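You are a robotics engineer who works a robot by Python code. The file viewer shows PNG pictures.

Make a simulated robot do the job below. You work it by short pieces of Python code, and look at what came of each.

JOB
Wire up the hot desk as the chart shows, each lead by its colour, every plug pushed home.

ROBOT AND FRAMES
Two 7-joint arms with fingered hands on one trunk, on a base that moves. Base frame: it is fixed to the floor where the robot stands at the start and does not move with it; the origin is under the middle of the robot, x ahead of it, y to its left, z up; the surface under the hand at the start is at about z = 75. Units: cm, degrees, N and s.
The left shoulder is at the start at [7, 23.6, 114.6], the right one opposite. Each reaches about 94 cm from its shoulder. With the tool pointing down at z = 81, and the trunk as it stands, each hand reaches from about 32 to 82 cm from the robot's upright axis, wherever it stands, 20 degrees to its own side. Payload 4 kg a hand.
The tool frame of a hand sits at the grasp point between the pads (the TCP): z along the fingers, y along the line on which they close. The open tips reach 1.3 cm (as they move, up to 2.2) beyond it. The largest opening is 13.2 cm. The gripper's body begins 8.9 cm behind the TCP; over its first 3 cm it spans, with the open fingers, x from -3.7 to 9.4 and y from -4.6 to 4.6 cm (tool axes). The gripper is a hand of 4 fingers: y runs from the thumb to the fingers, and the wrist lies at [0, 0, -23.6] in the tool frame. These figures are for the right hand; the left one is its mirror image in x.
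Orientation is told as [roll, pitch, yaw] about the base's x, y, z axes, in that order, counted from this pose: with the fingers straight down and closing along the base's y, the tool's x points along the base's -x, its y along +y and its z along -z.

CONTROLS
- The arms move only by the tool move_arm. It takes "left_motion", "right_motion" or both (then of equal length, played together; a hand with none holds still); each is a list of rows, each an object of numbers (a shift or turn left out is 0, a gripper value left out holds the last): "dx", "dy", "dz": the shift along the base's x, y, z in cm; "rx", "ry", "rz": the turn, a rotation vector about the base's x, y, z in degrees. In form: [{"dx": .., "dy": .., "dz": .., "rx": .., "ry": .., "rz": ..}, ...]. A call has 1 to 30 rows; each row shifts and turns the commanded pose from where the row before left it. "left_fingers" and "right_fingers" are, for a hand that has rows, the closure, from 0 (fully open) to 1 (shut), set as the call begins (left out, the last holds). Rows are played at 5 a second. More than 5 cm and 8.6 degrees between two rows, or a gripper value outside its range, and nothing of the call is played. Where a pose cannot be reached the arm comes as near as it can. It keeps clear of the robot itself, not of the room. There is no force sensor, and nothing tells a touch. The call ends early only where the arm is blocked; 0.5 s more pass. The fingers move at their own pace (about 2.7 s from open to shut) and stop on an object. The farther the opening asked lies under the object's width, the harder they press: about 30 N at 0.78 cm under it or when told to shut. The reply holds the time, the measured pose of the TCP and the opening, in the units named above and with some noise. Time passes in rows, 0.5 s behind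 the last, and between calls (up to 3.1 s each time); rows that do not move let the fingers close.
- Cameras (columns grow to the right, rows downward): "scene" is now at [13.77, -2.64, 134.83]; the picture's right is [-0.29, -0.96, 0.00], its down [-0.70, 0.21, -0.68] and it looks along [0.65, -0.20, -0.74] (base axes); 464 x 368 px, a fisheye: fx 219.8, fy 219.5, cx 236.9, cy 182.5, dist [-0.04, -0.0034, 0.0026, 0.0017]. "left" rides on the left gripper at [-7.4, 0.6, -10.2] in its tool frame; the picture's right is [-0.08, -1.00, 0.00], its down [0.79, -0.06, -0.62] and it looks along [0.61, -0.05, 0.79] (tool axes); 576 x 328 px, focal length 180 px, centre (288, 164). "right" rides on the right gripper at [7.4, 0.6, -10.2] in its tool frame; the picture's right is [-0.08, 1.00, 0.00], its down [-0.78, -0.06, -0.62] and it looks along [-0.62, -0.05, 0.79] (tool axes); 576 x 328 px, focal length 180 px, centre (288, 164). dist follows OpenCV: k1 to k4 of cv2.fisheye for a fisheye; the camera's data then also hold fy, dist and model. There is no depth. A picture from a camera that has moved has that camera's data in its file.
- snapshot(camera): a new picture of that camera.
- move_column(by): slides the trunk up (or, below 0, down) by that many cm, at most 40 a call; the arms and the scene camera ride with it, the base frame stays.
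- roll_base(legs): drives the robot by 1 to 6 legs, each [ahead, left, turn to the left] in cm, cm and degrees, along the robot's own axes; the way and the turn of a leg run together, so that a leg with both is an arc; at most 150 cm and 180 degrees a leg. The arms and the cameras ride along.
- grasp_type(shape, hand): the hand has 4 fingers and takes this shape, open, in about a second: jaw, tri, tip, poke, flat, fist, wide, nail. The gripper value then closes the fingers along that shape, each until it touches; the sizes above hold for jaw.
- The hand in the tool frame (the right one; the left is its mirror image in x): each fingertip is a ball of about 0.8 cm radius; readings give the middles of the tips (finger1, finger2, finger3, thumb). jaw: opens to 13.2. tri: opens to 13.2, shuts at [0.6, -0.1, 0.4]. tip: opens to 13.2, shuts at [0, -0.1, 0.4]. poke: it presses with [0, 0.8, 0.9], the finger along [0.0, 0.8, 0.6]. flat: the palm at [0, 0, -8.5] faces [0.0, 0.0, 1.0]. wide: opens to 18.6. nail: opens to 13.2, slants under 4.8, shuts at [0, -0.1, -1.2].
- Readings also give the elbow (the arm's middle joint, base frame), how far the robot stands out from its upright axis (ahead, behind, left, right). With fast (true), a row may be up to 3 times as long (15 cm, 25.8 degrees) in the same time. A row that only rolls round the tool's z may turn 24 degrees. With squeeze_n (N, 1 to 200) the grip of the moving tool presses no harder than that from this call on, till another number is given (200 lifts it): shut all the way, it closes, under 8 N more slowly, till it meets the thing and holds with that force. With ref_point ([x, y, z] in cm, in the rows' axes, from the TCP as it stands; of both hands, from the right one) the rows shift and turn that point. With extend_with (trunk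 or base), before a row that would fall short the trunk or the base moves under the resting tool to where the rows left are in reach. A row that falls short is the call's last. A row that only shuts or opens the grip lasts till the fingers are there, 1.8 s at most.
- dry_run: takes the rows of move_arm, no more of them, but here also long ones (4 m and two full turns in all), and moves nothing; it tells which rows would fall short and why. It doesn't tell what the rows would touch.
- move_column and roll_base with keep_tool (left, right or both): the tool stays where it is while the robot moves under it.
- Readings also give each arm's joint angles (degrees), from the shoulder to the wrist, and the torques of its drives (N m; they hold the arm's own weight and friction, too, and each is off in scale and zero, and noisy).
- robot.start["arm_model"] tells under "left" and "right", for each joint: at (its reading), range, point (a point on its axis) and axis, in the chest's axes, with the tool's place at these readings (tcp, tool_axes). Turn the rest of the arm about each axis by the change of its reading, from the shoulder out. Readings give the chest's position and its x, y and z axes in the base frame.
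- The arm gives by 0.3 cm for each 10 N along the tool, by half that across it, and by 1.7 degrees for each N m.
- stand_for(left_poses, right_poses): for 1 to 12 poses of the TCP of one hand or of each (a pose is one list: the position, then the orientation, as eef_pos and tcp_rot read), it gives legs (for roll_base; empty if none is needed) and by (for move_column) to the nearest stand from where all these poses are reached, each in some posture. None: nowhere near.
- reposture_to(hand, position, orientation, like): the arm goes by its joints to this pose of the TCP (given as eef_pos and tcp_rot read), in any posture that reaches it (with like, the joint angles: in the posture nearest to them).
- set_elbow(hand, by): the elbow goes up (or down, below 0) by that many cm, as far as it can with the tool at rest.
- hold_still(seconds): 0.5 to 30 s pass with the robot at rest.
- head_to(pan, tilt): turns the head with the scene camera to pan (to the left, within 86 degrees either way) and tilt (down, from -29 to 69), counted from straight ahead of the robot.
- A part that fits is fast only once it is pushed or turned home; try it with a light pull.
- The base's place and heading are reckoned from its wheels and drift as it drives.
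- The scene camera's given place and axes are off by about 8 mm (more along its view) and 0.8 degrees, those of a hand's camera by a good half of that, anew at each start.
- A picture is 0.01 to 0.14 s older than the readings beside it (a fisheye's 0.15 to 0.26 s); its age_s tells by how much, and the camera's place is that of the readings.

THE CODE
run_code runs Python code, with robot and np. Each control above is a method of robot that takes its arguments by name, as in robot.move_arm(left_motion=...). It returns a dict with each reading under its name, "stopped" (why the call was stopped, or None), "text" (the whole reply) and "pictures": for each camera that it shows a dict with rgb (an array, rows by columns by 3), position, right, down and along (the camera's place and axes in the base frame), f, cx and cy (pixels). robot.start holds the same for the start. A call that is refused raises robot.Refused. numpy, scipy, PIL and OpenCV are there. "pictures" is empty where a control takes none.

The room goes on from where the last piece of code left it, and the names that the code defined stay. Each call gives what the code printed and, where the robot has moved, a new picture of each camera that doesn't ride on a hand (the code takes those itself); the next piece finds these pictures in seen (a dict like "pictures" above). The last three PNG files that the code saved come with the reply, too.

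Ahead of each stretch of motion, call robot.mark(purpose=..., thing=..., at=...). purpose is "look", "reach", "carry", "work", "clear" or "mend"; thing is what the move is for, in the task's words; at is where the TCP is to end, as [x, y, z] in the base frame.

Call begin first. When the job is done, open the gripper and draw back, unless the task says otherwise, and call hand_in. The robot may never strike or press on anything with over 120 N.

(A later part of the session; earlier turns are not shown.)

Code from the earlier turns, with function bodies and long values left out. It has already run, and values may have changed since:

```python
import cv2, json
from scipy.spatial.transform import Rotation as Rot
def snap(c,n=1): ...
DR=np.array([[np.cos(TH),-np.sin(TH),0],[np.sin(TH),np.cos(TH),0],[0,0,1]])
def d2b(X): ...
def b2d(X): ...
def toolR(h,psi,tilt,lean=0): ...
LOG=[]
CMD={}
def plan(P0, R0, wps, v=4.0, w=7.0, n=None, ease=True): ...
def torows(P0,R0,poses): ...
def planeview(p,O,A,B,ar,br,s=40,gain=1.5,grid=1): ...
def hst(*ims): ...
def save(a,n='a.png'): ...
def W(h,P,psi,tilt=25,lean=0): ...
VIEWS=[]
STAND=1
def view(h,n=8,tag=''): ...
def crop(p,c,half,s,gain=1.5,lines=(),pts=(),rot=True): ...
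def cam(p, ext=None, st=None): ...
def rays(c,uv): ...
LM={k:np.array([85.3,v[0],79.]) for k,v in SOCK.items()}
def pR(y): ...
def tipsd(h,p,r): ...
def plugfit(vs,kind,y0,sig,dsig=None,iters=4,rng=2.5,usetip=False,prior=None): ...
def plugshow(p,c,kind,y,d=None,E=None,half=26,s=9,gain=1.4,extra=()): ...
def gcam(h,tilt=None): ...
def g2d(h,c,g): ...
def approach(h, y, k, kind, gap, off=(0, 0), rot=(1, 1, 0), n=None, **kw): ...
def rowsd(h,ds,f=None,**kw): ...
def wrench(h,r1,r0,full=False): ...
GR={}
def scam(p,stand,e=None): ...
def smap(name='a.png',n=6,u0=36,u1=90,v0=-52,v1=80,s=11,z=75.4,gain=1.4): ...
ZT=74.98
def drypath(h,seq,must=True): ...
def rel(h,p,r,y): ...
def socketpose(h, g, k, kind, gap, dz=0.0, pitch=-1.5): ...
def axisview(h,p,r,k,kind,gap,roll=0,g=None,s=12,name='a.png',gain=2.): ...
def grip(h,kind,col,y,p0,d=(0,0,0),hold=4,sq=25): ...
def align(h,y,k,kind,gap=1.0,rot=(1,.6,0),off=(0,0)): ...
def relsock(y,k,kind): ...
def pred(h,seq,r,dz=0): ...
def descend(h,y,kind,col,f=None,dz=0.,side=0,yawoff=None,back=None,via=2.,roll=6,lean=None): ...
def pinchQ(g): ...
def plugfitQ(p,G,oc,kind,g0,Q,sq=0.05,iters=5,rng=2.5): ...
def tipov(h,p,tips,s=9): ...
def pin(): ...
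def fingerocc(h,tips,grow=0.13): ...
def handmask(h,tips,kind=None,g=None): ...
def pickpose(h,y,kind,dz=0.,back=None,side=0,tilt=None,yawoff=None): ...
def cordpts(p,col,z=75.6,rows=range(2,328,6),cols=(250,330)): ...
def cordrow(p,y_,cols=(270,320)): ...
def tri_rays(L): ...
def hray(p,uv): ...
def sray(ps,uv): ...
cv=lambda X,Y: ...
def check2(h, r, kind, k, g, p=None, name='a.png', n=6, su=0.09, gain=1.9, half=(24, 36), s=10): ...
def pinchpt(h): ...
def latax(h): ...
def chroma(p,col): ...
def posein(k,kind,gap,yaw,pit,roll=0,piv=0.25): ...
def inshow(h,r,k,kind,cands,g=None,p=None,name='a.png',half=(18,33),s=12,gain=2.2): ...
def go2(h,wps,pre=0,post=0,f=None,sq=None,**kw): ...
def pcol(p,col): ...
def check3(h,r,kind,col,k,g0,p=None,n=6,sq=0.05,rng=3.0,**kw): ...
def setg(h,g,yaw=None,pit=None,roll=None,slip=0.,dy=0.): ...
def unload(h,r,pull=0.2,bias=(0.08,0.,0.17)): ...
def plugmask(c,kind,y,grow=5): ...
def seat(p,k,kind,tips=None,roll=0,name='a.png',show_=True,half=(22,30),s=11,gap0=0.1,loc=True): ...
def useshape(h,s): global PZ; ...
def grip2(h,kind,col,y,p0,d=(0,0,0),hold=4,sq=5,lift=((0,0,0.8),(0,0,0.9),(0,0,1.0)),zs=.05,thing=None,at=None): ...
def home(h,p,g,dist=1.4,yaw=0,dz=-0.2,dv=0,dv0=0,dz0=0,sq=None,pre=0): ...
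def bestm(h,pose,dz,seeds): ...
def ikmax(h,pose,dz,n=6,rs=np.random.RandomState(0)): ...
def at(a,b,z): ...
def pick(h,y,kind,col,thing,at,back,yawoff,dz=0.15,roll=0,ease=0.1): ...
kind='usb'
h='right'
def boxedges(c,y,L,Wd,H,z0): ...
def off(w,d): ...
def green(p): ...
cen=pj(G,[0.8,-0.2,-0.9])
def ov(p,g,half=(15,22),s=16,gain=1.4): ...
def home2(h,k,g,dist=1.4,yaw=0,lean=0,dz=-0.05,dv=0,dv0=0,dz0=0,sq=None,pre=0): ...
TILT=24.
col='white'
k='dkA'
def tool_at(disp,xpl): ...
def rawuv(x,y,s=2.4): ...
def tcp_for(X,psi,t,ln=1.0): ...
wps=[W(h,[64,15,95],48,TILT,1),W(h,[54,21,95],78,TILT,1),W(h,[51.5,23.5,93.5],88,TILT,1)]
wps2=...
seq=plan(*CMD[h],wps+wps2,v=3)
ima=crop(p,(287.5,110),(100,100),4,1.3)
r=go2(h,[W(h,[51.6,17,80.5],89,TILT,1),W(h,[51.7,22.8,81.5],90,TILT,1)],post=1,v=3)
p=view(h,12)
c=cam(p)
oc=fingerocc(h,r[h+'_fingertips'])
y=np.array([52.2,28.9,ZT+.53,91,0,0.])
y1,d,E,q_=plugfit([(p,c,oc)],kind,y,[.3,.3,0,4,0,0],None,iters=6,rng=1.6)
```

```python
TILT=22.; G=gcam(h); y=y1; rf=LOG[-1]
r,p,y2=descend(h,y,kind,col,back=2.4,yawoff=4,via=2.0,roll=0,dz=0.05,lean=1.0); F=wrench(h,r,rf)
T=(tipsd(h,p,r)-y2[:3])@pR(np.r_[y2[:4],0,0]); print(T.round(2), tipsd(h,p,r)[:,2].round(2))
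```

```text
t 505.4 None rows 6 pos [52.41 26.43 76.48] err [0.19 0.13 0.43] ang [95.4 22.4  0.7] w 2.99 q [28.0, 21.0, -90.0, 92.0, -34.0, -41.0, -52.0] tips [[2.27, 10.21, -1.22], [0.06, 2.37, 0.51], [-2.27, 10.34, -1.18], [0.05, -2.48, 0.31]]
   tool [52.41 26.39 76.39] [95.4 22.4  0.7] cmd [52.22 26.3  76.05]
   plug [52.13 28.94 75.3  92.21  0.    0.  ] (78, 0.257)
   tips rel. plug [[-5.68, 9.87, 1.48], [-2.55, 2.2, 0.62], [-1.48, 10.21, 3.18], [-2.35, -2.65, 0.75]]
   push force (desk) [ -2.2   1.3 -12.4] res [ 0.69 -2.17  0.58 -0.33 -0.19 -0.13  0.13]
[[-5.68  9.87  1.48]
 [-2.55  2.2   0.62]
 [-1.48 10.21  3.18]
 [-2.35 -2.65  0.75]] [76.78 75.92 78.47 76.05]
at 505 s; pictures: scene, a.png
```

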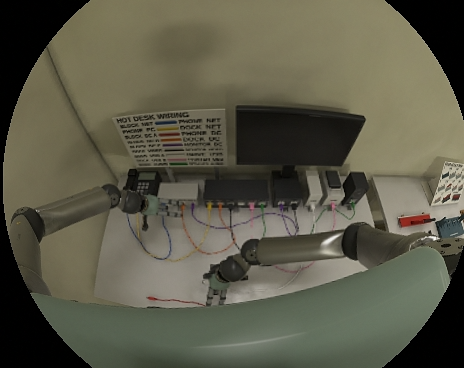

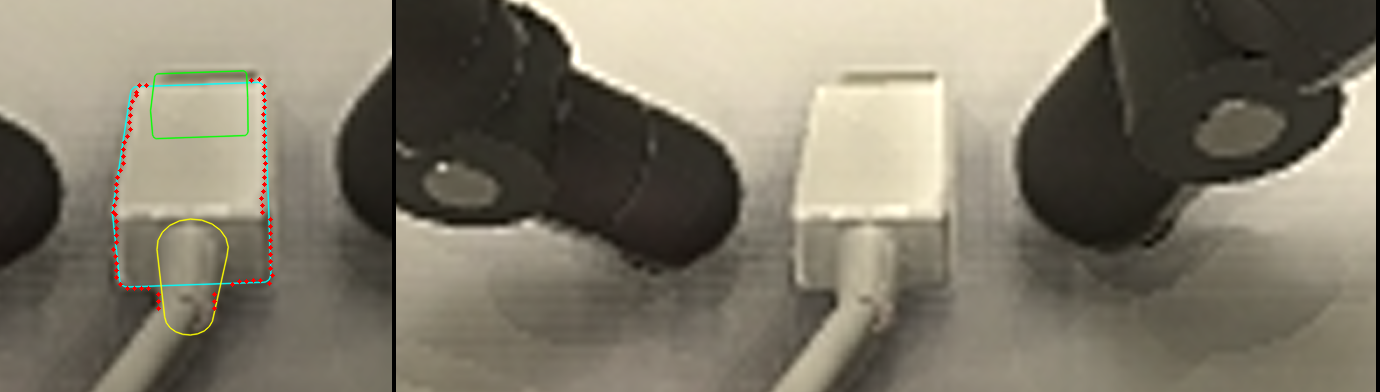

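```python
y2[2]=75.45
r,p,g=grip2(h,kind,'white',y2,p,d=(-0.12,0.0,0.1),hold=7,sq=6,thing='white lead',at=LM[k]-[2.1,0,-1],zs=.08)
save(hst(ov(p,g,gain=1.2),crop(p,cen,(15,22),16,1.2)),'b.png')
```

```text
t 507.5 None pos [52.4  26.47 76.45] err [0.3  0.17 0.3 ] ang [95.4 22.4  0.6] w 1.66 tips [[2.34, 8.81, -0.21], [-0.02, 1.04, 0.43], [-2.33, 8.96, -0.15], [0.07, -2.09, 0.26]] tq [5.71, 1.65, 1.62, 3.23, -0.8, 0.08, 0.03]
t 508.6 None pos [52.16 26.35 78.83] err [ 0.06  0.05 -0.02] ang [95.4 22.1  1.1] w 1.54 tips [[2.33, 8.73, -0.09], [0.03, 1.11, 0.48], [-2.3, 8.81, -0.19], [0.03, -1.99, 0.24]] tq [10.42, -0.31, 5.41, 6.02, 0.53, 0.23, -0.05]
   grip [ 2.35 -0.44 -0.98 -3.    0.48 -2.22] (39, 0.171) Q [-2.18 -0.02  0.49]
at 509 s; pictures: scene, a.png, b.png
```

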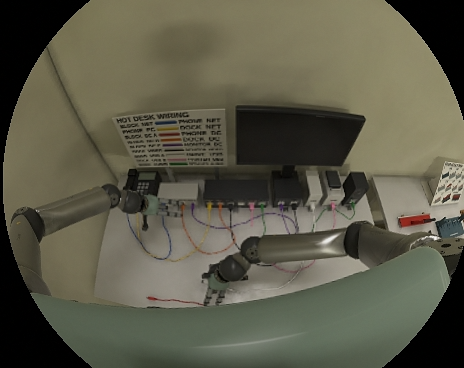

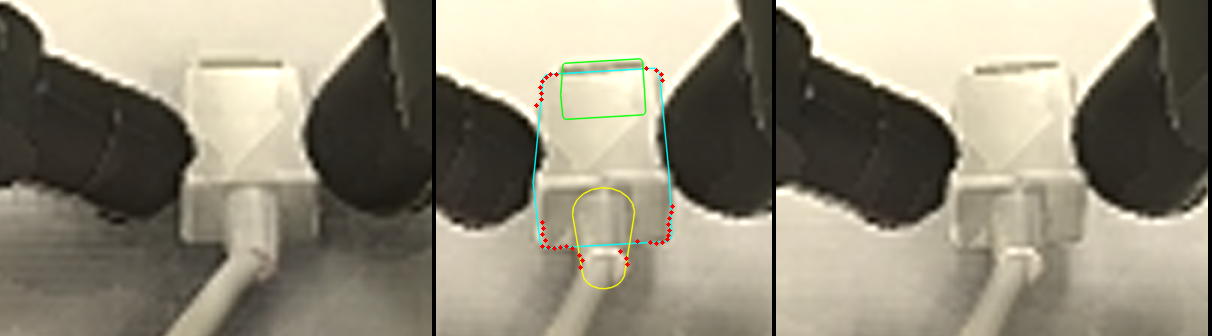

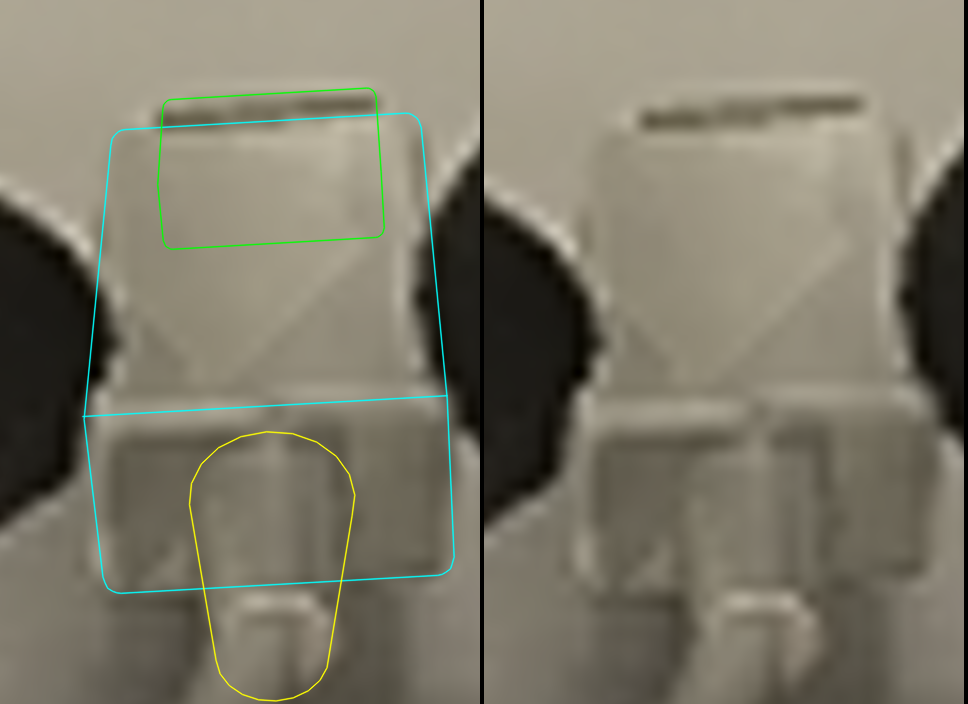

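```python
def cordline(p,c,colname,z,box):
    rgb=p['rgb'].astype(float); R_,G_,B_=rgb[...,0],rgb[...,1],rgb[...,2]
    m={'orange':(R_>1.45*G_)&(G_>1.6*B_)&(R_>70),'red':(R_>2.2*G_)&(R_>2.2*B_)&(R_>35)}[colname]
    ys,xs=np.nonzero(m); d=rays(c,np.c_[xs,ys]); X=c[0]+d*((z-c[0][2])/d[:,2])[:,None]
    ok=(d[:,2]<0)&(X[:,0]>box[0])&(X[:,0]<box[1])&(X[:,1]>box[2])&(X[:,1]<box[3]); return X[ok]
for v_ in (VIEWS[-4],VIEWS[-3],VIEWS[-1]):
    X=cordline(v_,cam(v_),'orange',75.18,(58,68,18,36)); print(cam(v_)[0].round(1),[(b,round(X[abs(X[:,1]-b)<.5,0].mean(),2)) for b in range(20,36,2) if (abs(X[:,1]-b)<.5).any()])
    X=cordline(v_,cam(v_),'red',75.18,(38,48,18,46)); print('   red',[(b,round(X[abs(X[:,1]-b)<.5,0].mean(),2)) for b in range(20,46,2) if (abs(X[:,1]-b)<.5).any()])
```

```text
[51.8 11.5 88.2] [(20, np.float64(67.92)), (22, np.float64(66.67)), (24, np.float64(65.38)), (26, np.float64(64.6)), (28, np.float64(64.44)), (30, np.float64(64.84)), (32, np.float64(65.59)), (34, np.float64(66.97))]
   red [(20, np.float64(42.69)), (22, np.float64(42.42)), (24, np.float64(42.32)), (26, np.float64(42.27)), (28, np.float64(42.52)), (30, np.float64(43.18)), (32, np.float64(43.59)), (42, np.float64(43.81)), (44, np.float64(43.31))]
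[53.5 15.4 83.3] [(22, np.float64(66.64)), (24, np.float64(65.15)), (26, np.float64(64.35)), (28, np.float64(64.23)), (30, np.float64(64.72)), (32, np.float64(65.66)), (34, np.float64(67.02))]
   red [(20, np.float64(42.83)), (22, np.float64(42.56)), (24, np.float64(42.51)), (26, np.float64(42.44)), (28, np.float64(42.8)), (30, np.float64(43.45)), (36, np.float64(43.86)), (38, np.float64(43.92)), (40, np.float64(44.04)), (42, np.float64(43.83)), (44, np.float64(43.34))]
[53.3 15.3 85.7] [(22, np.float64(66.59)), (24, np.float64(65.28)), (26, np.float64(64.49)), (28, np.float64(64.33)), (30, np.float64(64.74)), (32, np.float64(65.63)), (34, np.float64(66.87))]
   red [(20, np.float64(42.83)), (22, np.float64(42.57)), (24, np.float64(42.46)), (26, np.float64(42.45)), (28, np.float64(42.74)), (30, np.float64(43.36)), (32, np.float64(43.74)), (42, np.float64(43.73)), (44, np.float64(43.31))]
at 509 s; pictures: none, as the robot has not moved
```

```python
robot.mark(purpose='mend',thing='white plug deeper into the pinch',at=list(d2b([64.3,27,76.4])))
Rg=toolR(h,93,TILT,2.0); Xp=np.array([64.35,27.2,0]); off_=Rg@np.array([0,-0.42,0.42]); Pg=np.r_[Xp[:2]-off_[:2],76.9]; print(Pg.round(2))
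wps=[W(h,[57,26.3,80.5],94,TILT,1.5),W(h,Pg+[0,-0.3,1.7],93,TILT,2.0)]
seq=plan(*CMD[h],wps,v=2.6); drypath(h,seq)
r=go2(h,wps,post=2,v=2.6); rf=r
p=view(h,8); c=cam(p); X=cordline(p,c,'orange',75.18,(58,68,18,36)); print([(b,round(X[abs(X[:,1]-b)<.5,0].mean(),2)) for b in np.arange(22,34,1.) if (abs(X[:,1]-b)<.5).any()])
yy=g2d(h,c,g); print('plug',yy.round(2),'pinch pt',(yy[:3]+pR(yy)@[-2.18,0,0]).round(2))
save(hst(ov(p,g,gain=1.2),crop(p,(287.5,140),(70,70),5,1.3)),'a.png')
```

```text
[63.95 27.02 76.9 ]
every row is in reach
t 510.7 None rows 9 pos [63.95 26.88 78.6 ] err [-0.    0.16 -0.  ] ang [92.7 21.9  1.9] w 1.54 q [36.0, 19.0, -81.0, 83.0, -47.0, -32.0, -48.0] tips [[2.25, 8.97, -0.36], [0.03, 1.11, 0.48], [-2.28, 9.02, -0.36], [0.03, -1.99, 0.24]]
[(np.float64(22.0), np.float64(65.91)), (np.float64(23.0), np.float64(65.44)), (np.float64(24.0), np.float64(65.06)), (np.float64(25.0), np.float64(64.7)), (np.float64(26.0), np.float64(64.51)), (np.float64(27.0), np.float64(64.37)), (np.float64(28.0), np.float64(64.3))]
plug [64.27 29.2  77.68 89.84  0.72 -0.4 ] pinch pt [64.26 27.02 77.7 ]
at 511 s; pictures: scene, a.png
```

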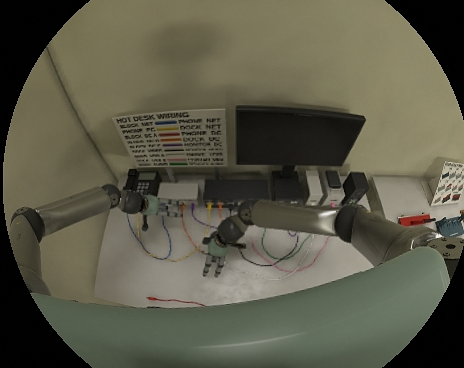

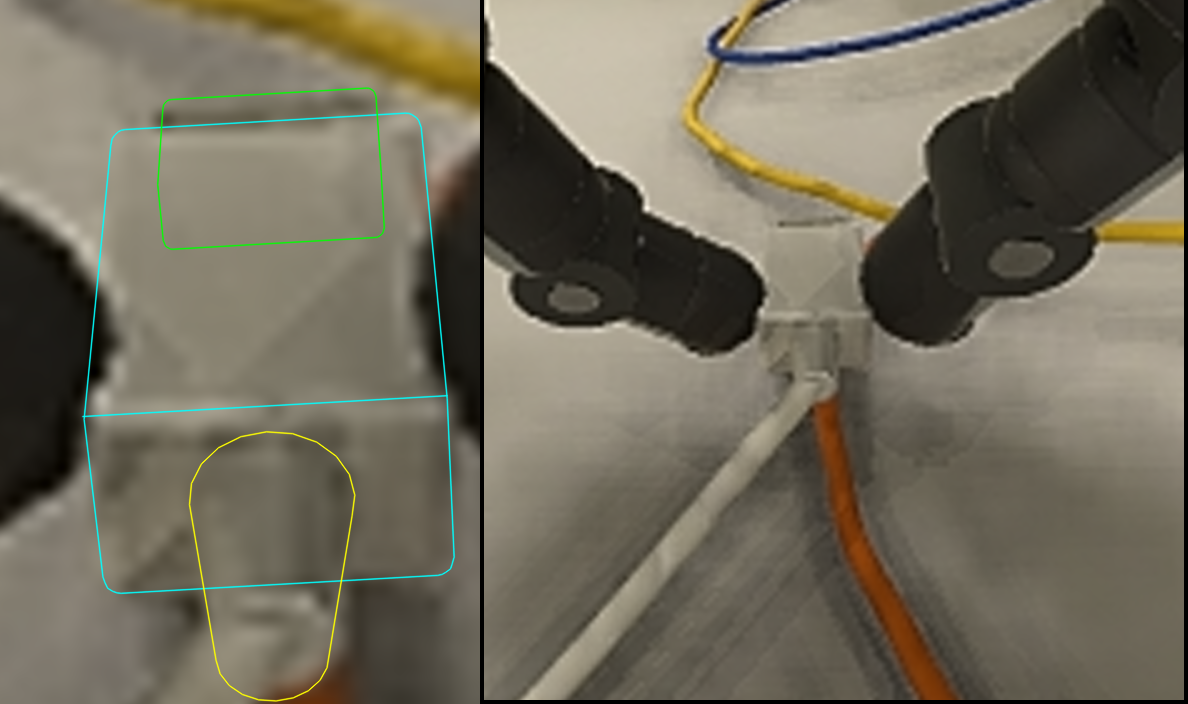

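```python
p0_=p
r=rowsd(h,[(0.08,0.25,-0.9),(0,0,-0.7),(0,0,-0.4),(0,0,-0.3),(0,0,-0.2),(0,0,0),(0,0,0)]); F=wrench(h,r,rf)
p1=view(h,6)
save(hst(ov(p0_,g,gain=1.4),ov(p1,g,gain=1.6),crop(p1,(287.5,150),(50,50),6,1.5)),'a.png')
```

```text
t 512.5 None pos [64.1  27.23 76.55] err [0.07 0.26 0.45] ang [92.9 22.1  1.4] w 1.57 tips [[2.33, 8.29, 0.05], [0.03, 1.11, 0.48], [-2.3, 8.24, 0.2], [0.01, -1.92, 0.24]] tq [10.05, 1.5, 3.25, 2.49, -0.21, -0.23, -0.03]
   push force (desk) [-1.5 -0.  -7.8] res [ 0.67 -0.35 -0.33 -0.26 -0.04  0.04  0.09]
at 512 s; pictures: scene, a.png
```

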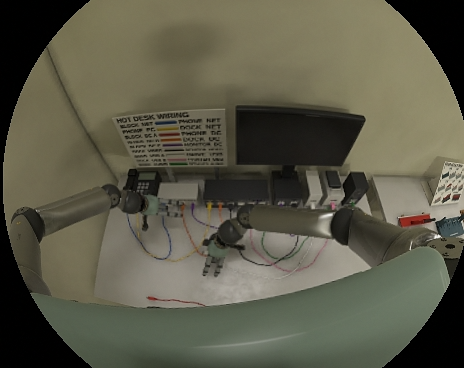

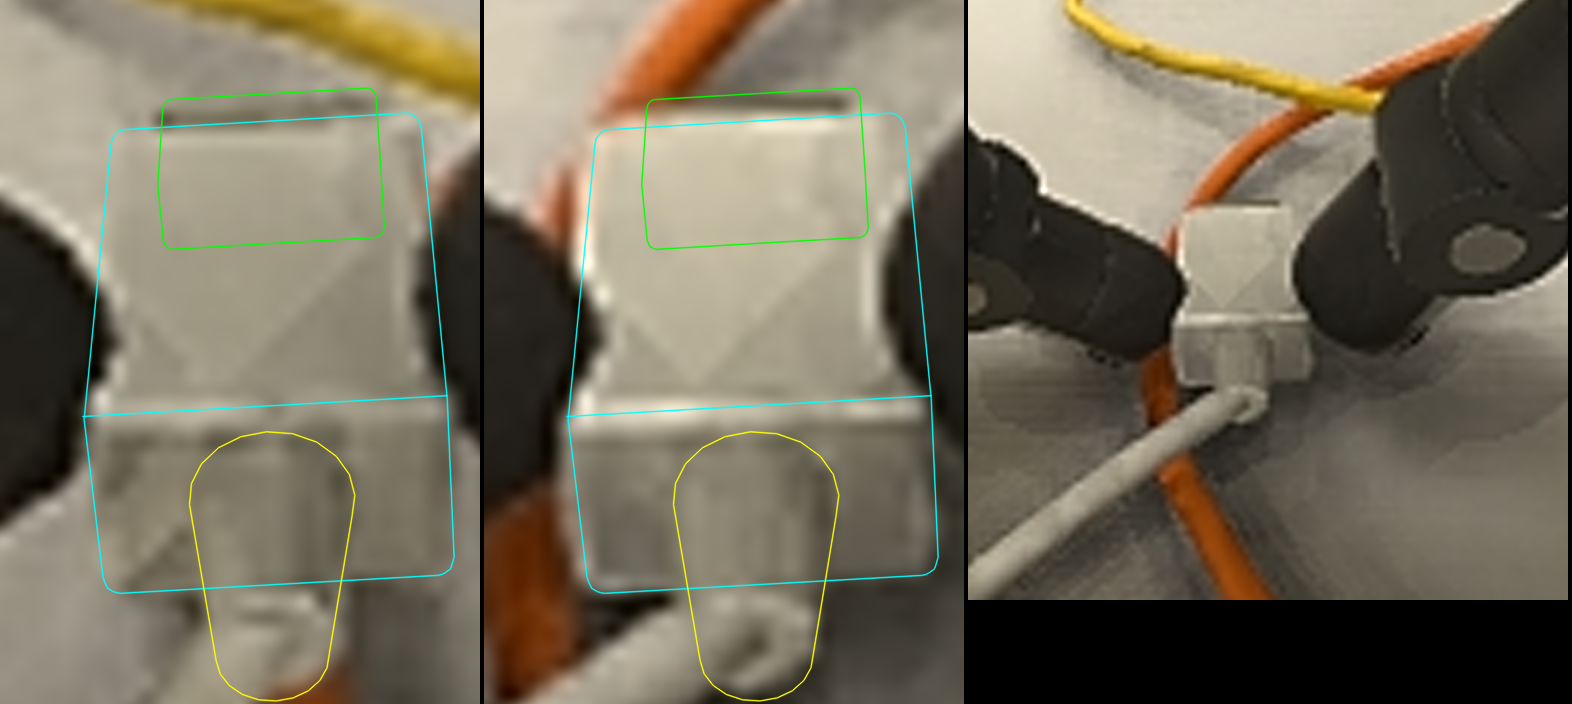

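```python
r=rowsd(h,[(0,0,0.8),(-0.8,0,1.0),(-1.8,0,0.5),(-1.2,0,0)])
pA=view(h,6)
r=rowsd(h,[(0,0,0.05)]*3,f=1.0,squeeze_n=13)
pB=view(h,6)
r=rowsd(h,[(0,0,0.05)]*3,f=1.0,squeeze_n=20)
pC=view(h,8)
save(hst(ov(pA,g,gain=1.3),ov(pB,g,gain=1.3),ov(pC,g,gain=1.3)),'a.png')
```

```text
t 513.9 None pos [60.29 27.13 78.48] err [0.06 0.16 0.08] ang [92.8 21.9  1.8] w 1.48 tips [[2.31, 9.13, -0.3], [0.03, 1.11, 0.48], [-2.29, 9.05, -0.31], [-0.02, -2.12, 0.31]] tq [11.77, 0.48, 6.0, 4.88, 0.43, 0.25, -0.08]
t 514.9 None pos [60.26 27.1  78.47] err [ 0.02  0.13 -0.08] ang [92.8 21.9  1.8] w 1.48 tips [[2.39, 8.38, 0.15], [0.09, 0.98, 0.45], [-2.25, 7.89, 0.28], [0.03, -1.95, 0.28]] tq [12.45, 0.1, 5.61, 4.77, 0.44, 0.19, -0.07]
t 515.9 None pos [60.04 27.12 78.65] err [-0.19  0.15 -0.05] ang [92.8 21.9  1.8] w 1.42 tips [[2.27, 7.82, 0.24], [-0.05, 0.97, 0.39], [-2.32, 7.84, 0.25], [0.03, -1.95, 0.28]] tq [12.62, -0.18, 5.74, 4.61, 0.46, 0.31, -0.1]
at 516 s; pictures: scene, a.png
```

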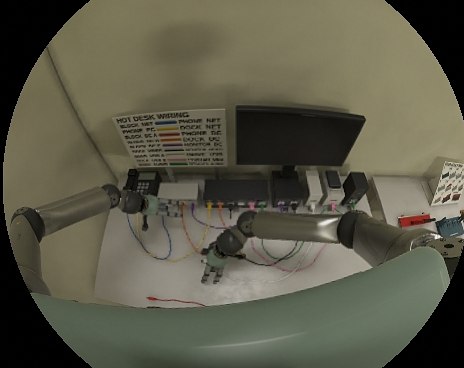

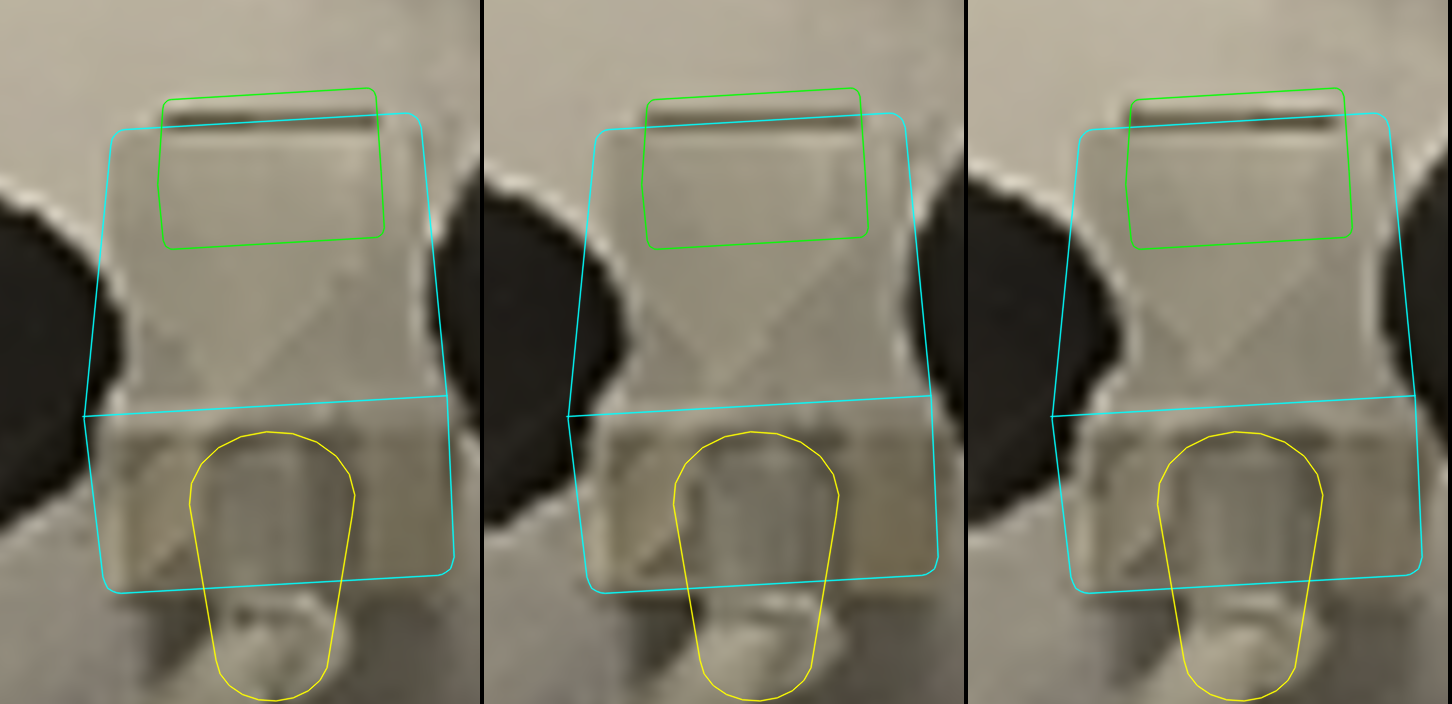

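```python
g=setg(h,g,roll=1.2,yaw=-2.6,dy=-0.04); g[2]-=0.03; g[0]-=0.02; GR[h]=pinchQ(g)
g1,E=plugfitQ(pC,gcam(h),fingerocc(h,r[h+'_fingertips']),kind,g,GR[h],0.05,iters=5,rng=1.5); ima=hst(ov(pC,g,gain=1.3),ov(pC,g1,gain=1.3))
robot.mark(purpose='carry',thing='white lead',at=list(d2b(LM[k]-[2.1,0,-1])))
P,psi,t=socketpose(h,g,k,kind,3.5,dz=.6,pitch=g[4]); print(P.round(2),psi,t)
wps=[W(h,[62,25,83],75,TILT,1.5),W(h,[69,18,85.5],28,TILT,1),W(h,P+[-1.5,0.2,2.0],psi,t,1),W(h,P,psi,t,1)]
seq=plan(*CMD[h],wps); drypath(h,seq)
r=go2(h,wps,post=1,v=3.0); rf=r
p=view(h,10); p,g,y=check2(h,r,kind,k,g,p=p,gain=1.4)
save(hst(ima,ov(p,g,gain=1.3)),'b.png'); ps=smap('c.png')
```

```text
in hand [ 2.32 -0.4  -1.01 -1.07 -0.01  4.35] slip [-0.01 -0.02] bias -0.05 35 0.18
[78.59 15.36 80.76] 2.6 22.479296028521954
every row is in reach
t 519.6 None rows 17 pos [78.39 15.54 80.75] err [-0.2   0.18 -0.01] ang [ 2.4 22.9  0.9] w 1.33 q [24.0, 23.0, -62.0, 87.0, -28.0, -66.0, 5.0] tips [[2.27, 7.68, 0.33], [0.04, 1.03, 0.51], [-2.26, 7.68, 0.39], [-0.03, -1.92, 0.32]]
   sock3 dkA cam shift [-0.06  0.06  0.03] [100. -78. -85.] res 7.5 hole px 63
   gap 4.55 tip [-3.7   0.18  0.61] rear(v,z) [0.18 0.59] ypr [-0.1 -0.3  2.1]
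at 520 s; pictures: scene, a.png, b.png, c.png
```

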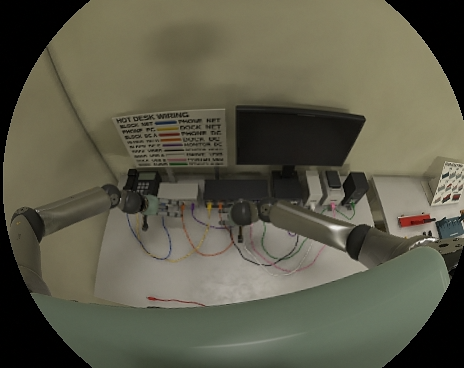

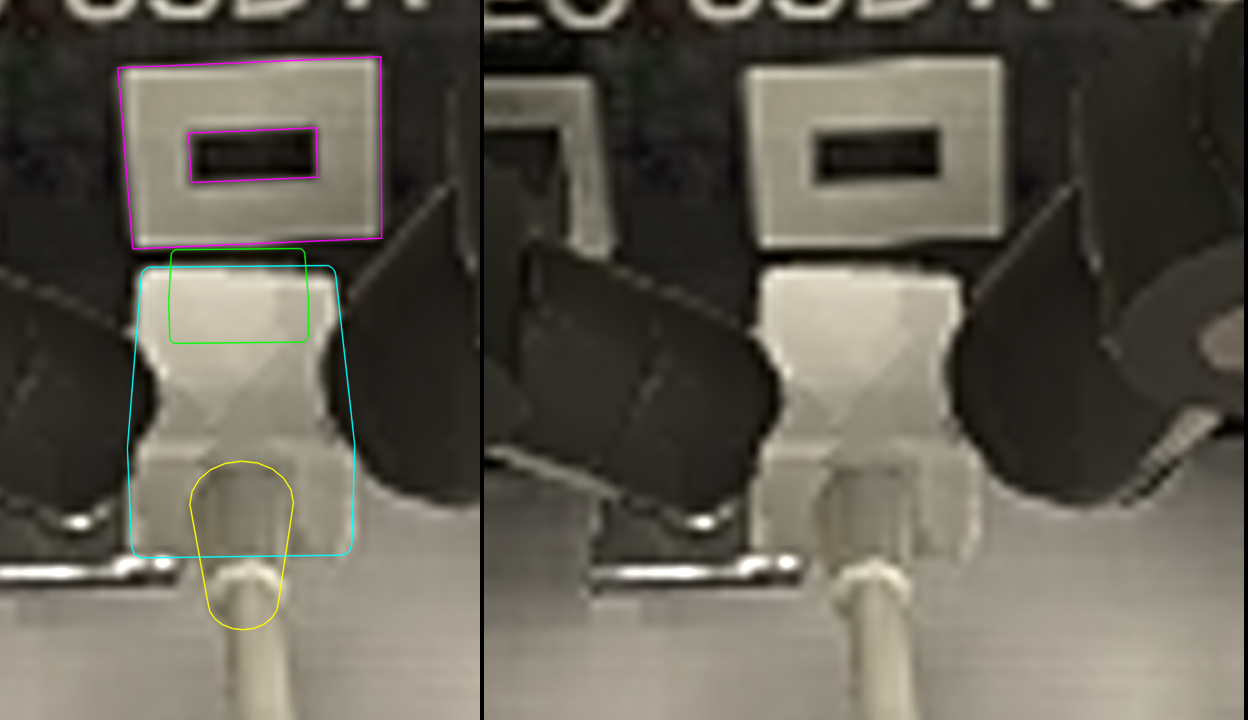

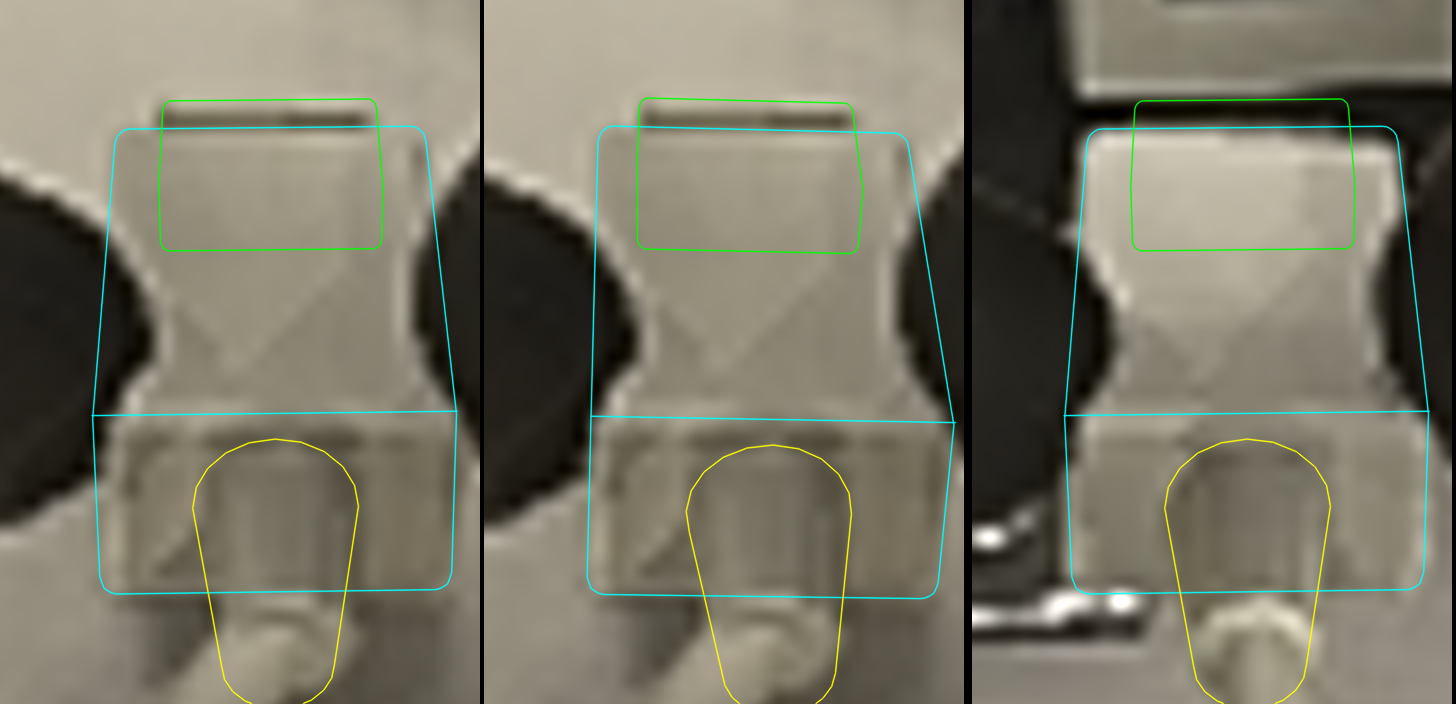

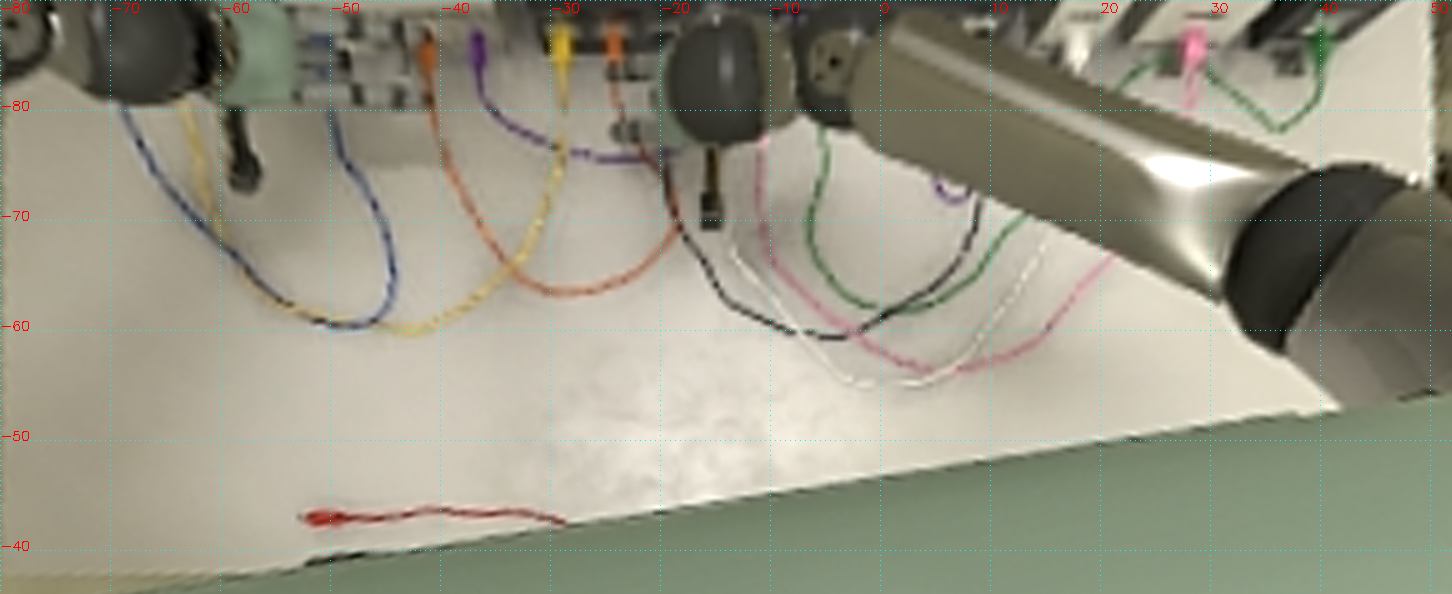

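```python
g=setg(h,g,roll=3.6,yaw=-2.3); g[2]-=0.02; GR[h]=pinchQ(g); p,g,y=check2(h,r,kind,k,g,p=p,gain=1.4)
robot.mark(purpose='work',thing='white plug into DOCK USB A',at=list(d2b(LM[k]-[2.1,0,-0.9])))
b=approach(h,y,k,kind,0.6,rot=(1,.5,.4)); r=go2(h,[b],n=4,post=1); F=wrench(h,r,rf); rf=r
p,g,y=check2(h,r,kind,k,g,n=12,gain=1.5); save(hst(ov(p,g,gain=1.4),crop(p,(287.5,163.5),(140,60),4,1.9)),'b.png')
```

```text
sock3 dkA cam shift [-0.07  0.06  0.03] [100. -78. -85.] res 7.6 hole px 63
   gap 4.55 tip [-3.7   0.21  0.59] rear(v,z) [0.2  0.57] ypr [ 0.2 -0.3  4.5]
t 521.1 None rows 5 pos [81.55 15.22 80.19] err [-0.15  0.03  0.02] ang [ 2.2 22.5 -1. ] w 1.29 q [27.0, 20.0, -60.0, 81.0, -29.0, -65.0, 4.0] tips [[2.27, 7.68, 0.33], [0.05, 0.88, 0.34], [-2.26, 7.68, 0.39], [-0.03, -1.92, 0.32]]
   push force (desk) [ 1.4 -0.3  0.6] res [ 1.16 -0.8  -0.1  -0.44 -0.14 -0.03  0.06]
   sock3 dkA cam shift [-0.02 -0.05  0.02] [ 66. -45. -54.] res 6.6 hole px 5
   gap 1.38 tip [-0.53 -0.09  0.1 ] rear(v,z) [-0.08  0.1 ] ypr [-0.1  0.   2.5]
at 521 s; pictures: scene, a.png, b.png
```

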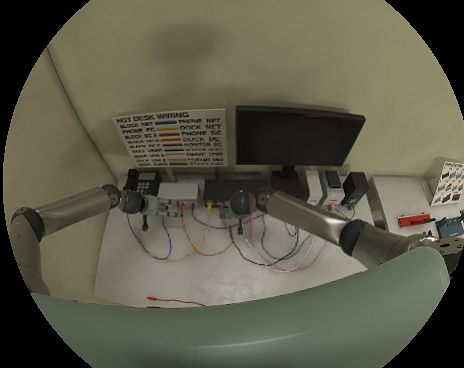

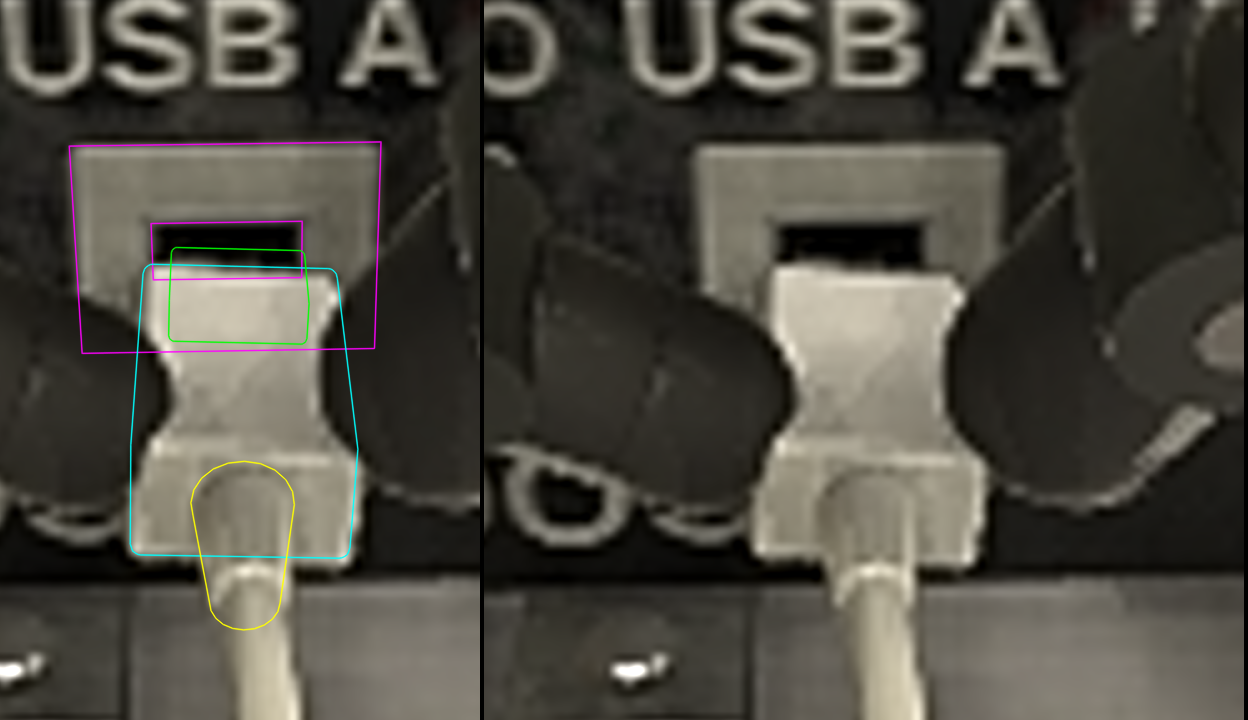

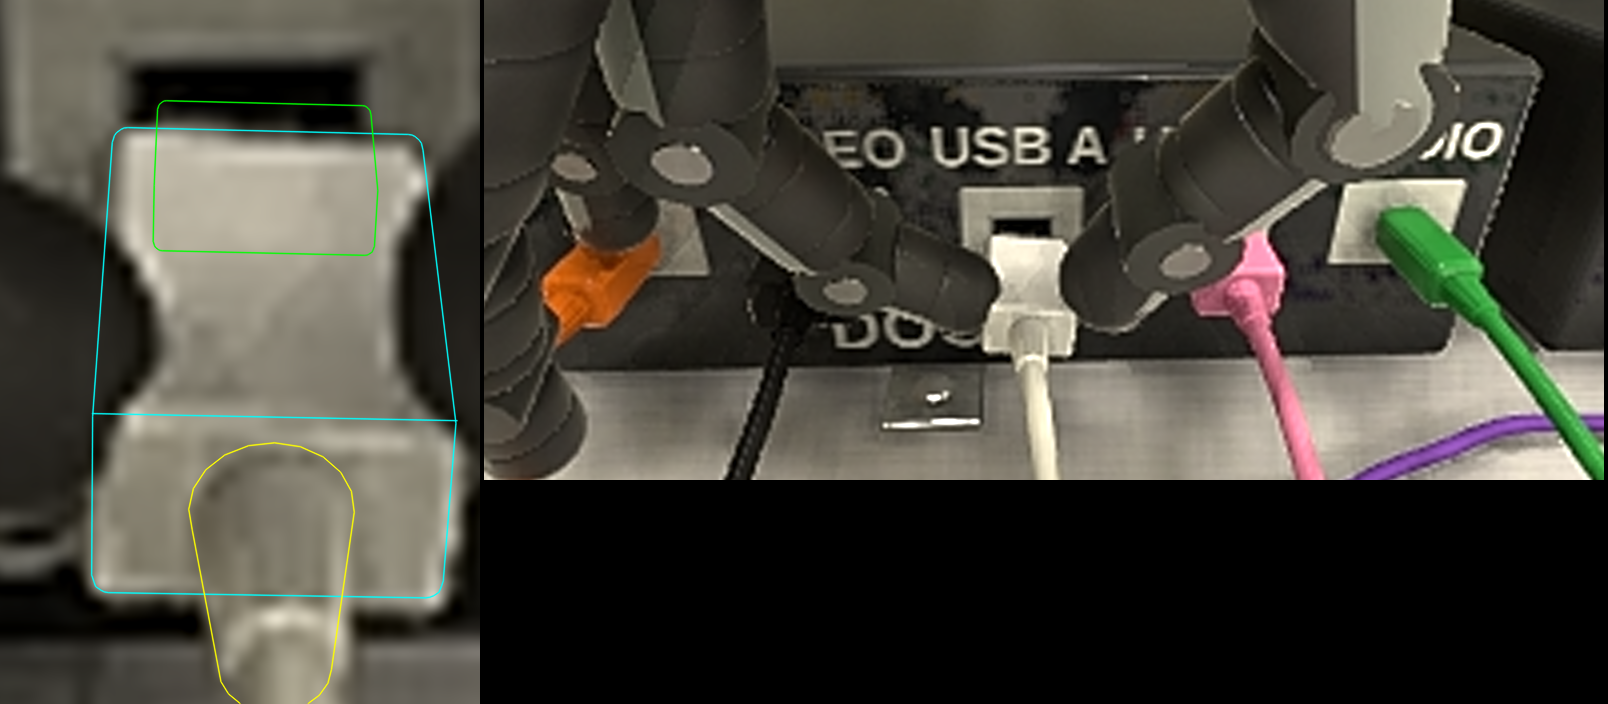

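```python
P0,R0=CMD[h]; ax=d2b(np.r_[pinchpt(h)[:2],pinchpt(h)[2]-0.55]); ql=Rot.from_rotvec(DR@np.array([np.radians(-0.8),0,0])).as_matrix(); P1=ax+ql@(P0-ax); R1=ql@R0
poses=[(P1+DR@np.array(d),R1) for d in [(0.15,0.12,-0.05),(0.45,0.12,-0.05),(0.75,0.12,-0.05),(1.0,0.12,-0.05)]]
r=robot.move_arm(right_motion=torows(P0,R0,poses)); CMD[h]=poses[-1]; LOG.append(r)
print(r['clock'],r['stopped'],b2d(r[h+'_eef_pos']).round(2),((np.array(r[h+'_eef_pos'])-CMD[h][0])@DR).round(2),r[h+'_grip_width'],r[h+'_fingertips']); F=wrench(h,r,rf)
p=view(h,4); p,g,y=check2(h,r,kind,k,g,p=p,gain=1.6); save(hst(ov(p,g,gain=1.5),crop(p,cen,(24,34),12,1.7)),'b.png')
```

```text
523.1 None [82.61 15.24 80.19] [-0.09 -0.08  0.07] 0.01 [[2.26, 9.06, -0.3], [-0.03, 0.32, 0.52], [-2.32, 8.96, -0.17], [0.02, -0.79, 0.26]]
   push force (desk) [-1.1 -0.2 -0.4] res [-0.16  0.08  0.23  0.04  0.    0.01 -0.08]
   sock3 dkA cam shift [-0.01  0.06  0.18] [ 23. -13.  -0.] res 8.4 hole px 0
   gap 0.37 tip [ 0.48 -0.02  0.01] rear(v,z) [-0.01  0.01] ypr [-0.1 -0.1  2.2]
at 524 s; pictures: scene, a.png, b.png
```

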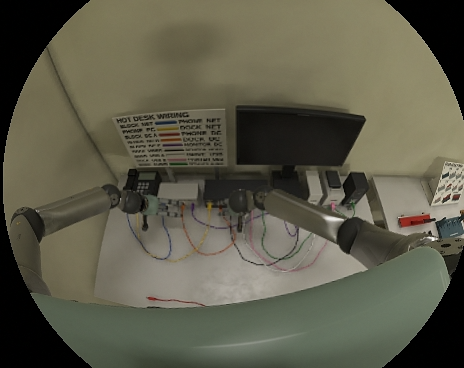

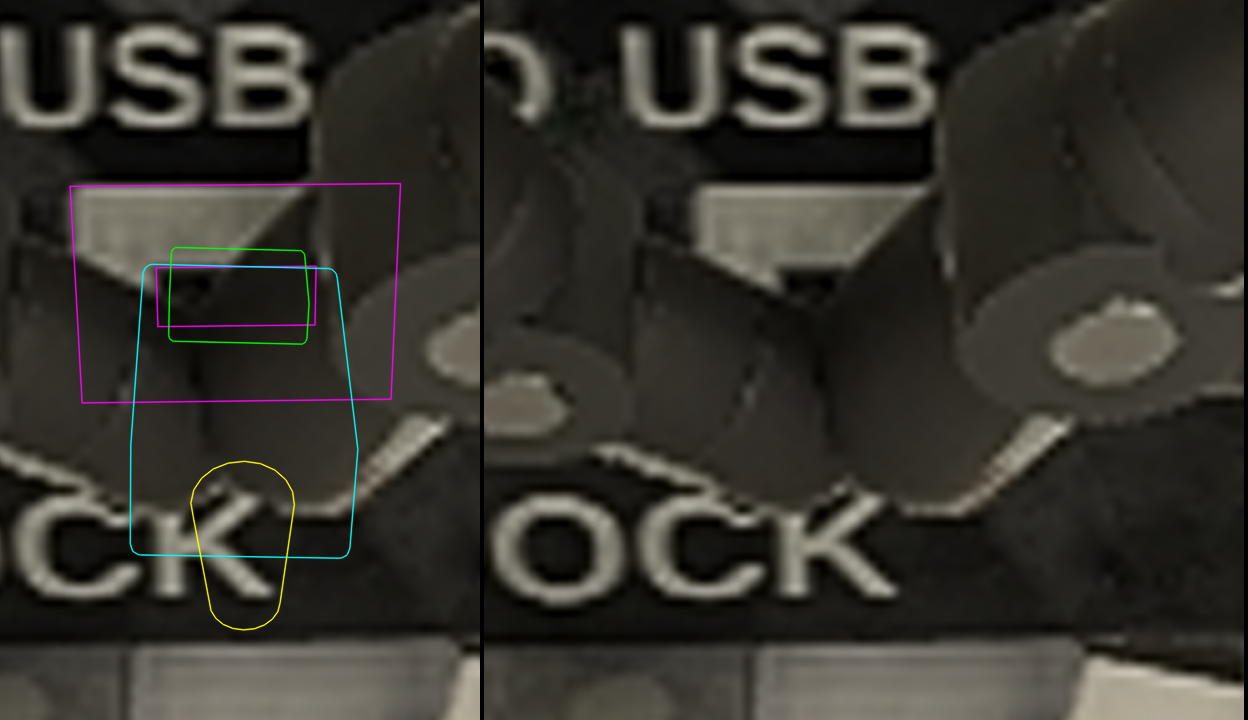

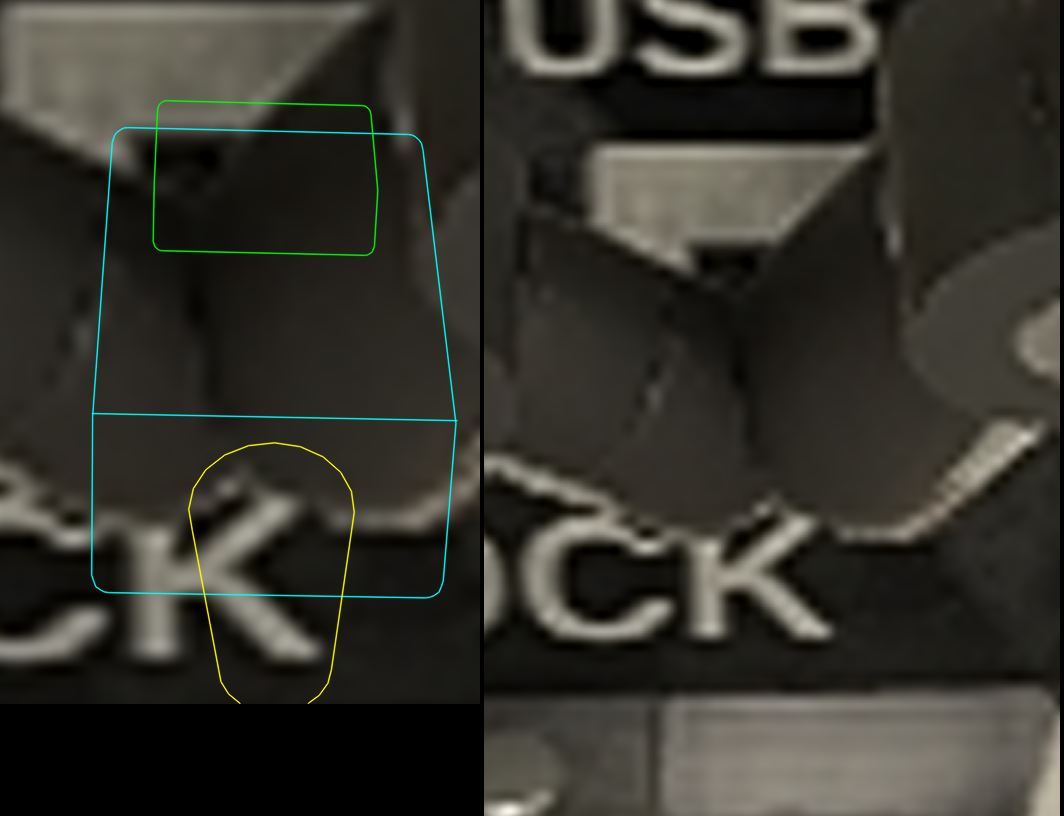

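```python
P0,R0=CMD[h]
robot.mark(purpose='mend',thing='white lead',at=list(d2b([70,12,82])))
r=go2(h,[(P0+DR@np.array([-1.5,0,1.0]),R0),W(h,[75,14,82.5],6,TILT,0),W(h,[69,12,82],10,TILT,1)],post=2,f=0.78,v=3.0)
p=view(h,12); c=cam(p); save(cv2.resize(crop(p,(287.5,163.5),(288,164),2.4,1.4),None,fx=1,fy=1),'a.png')
ps2=snap('scene',16); q2=scam(ps2,STAND); save(planeview(q2,[0,0,75.3],[0,-1,0],[-1,0,0],(-30,25),(-88,-48),24,1.3,5),'b.png')
```

```text
t 525.8 None rows 9 pos [69.   12.05 82.05] err [0.   0.05 0.05] ang [ 9.7 22.2  0.7] w 2.8 q [20.0, 35.0, -70.0, 105.0, -24.0, -68.0, 6.0] tips [[2.31, 10.3, -1.16], [0.01, 2.19, 0.58], [-2.29, 10.2, -1.25], [0.03, -2.33, 0.35]]
at 526 s; pictures: scene, a.png, b.png
```

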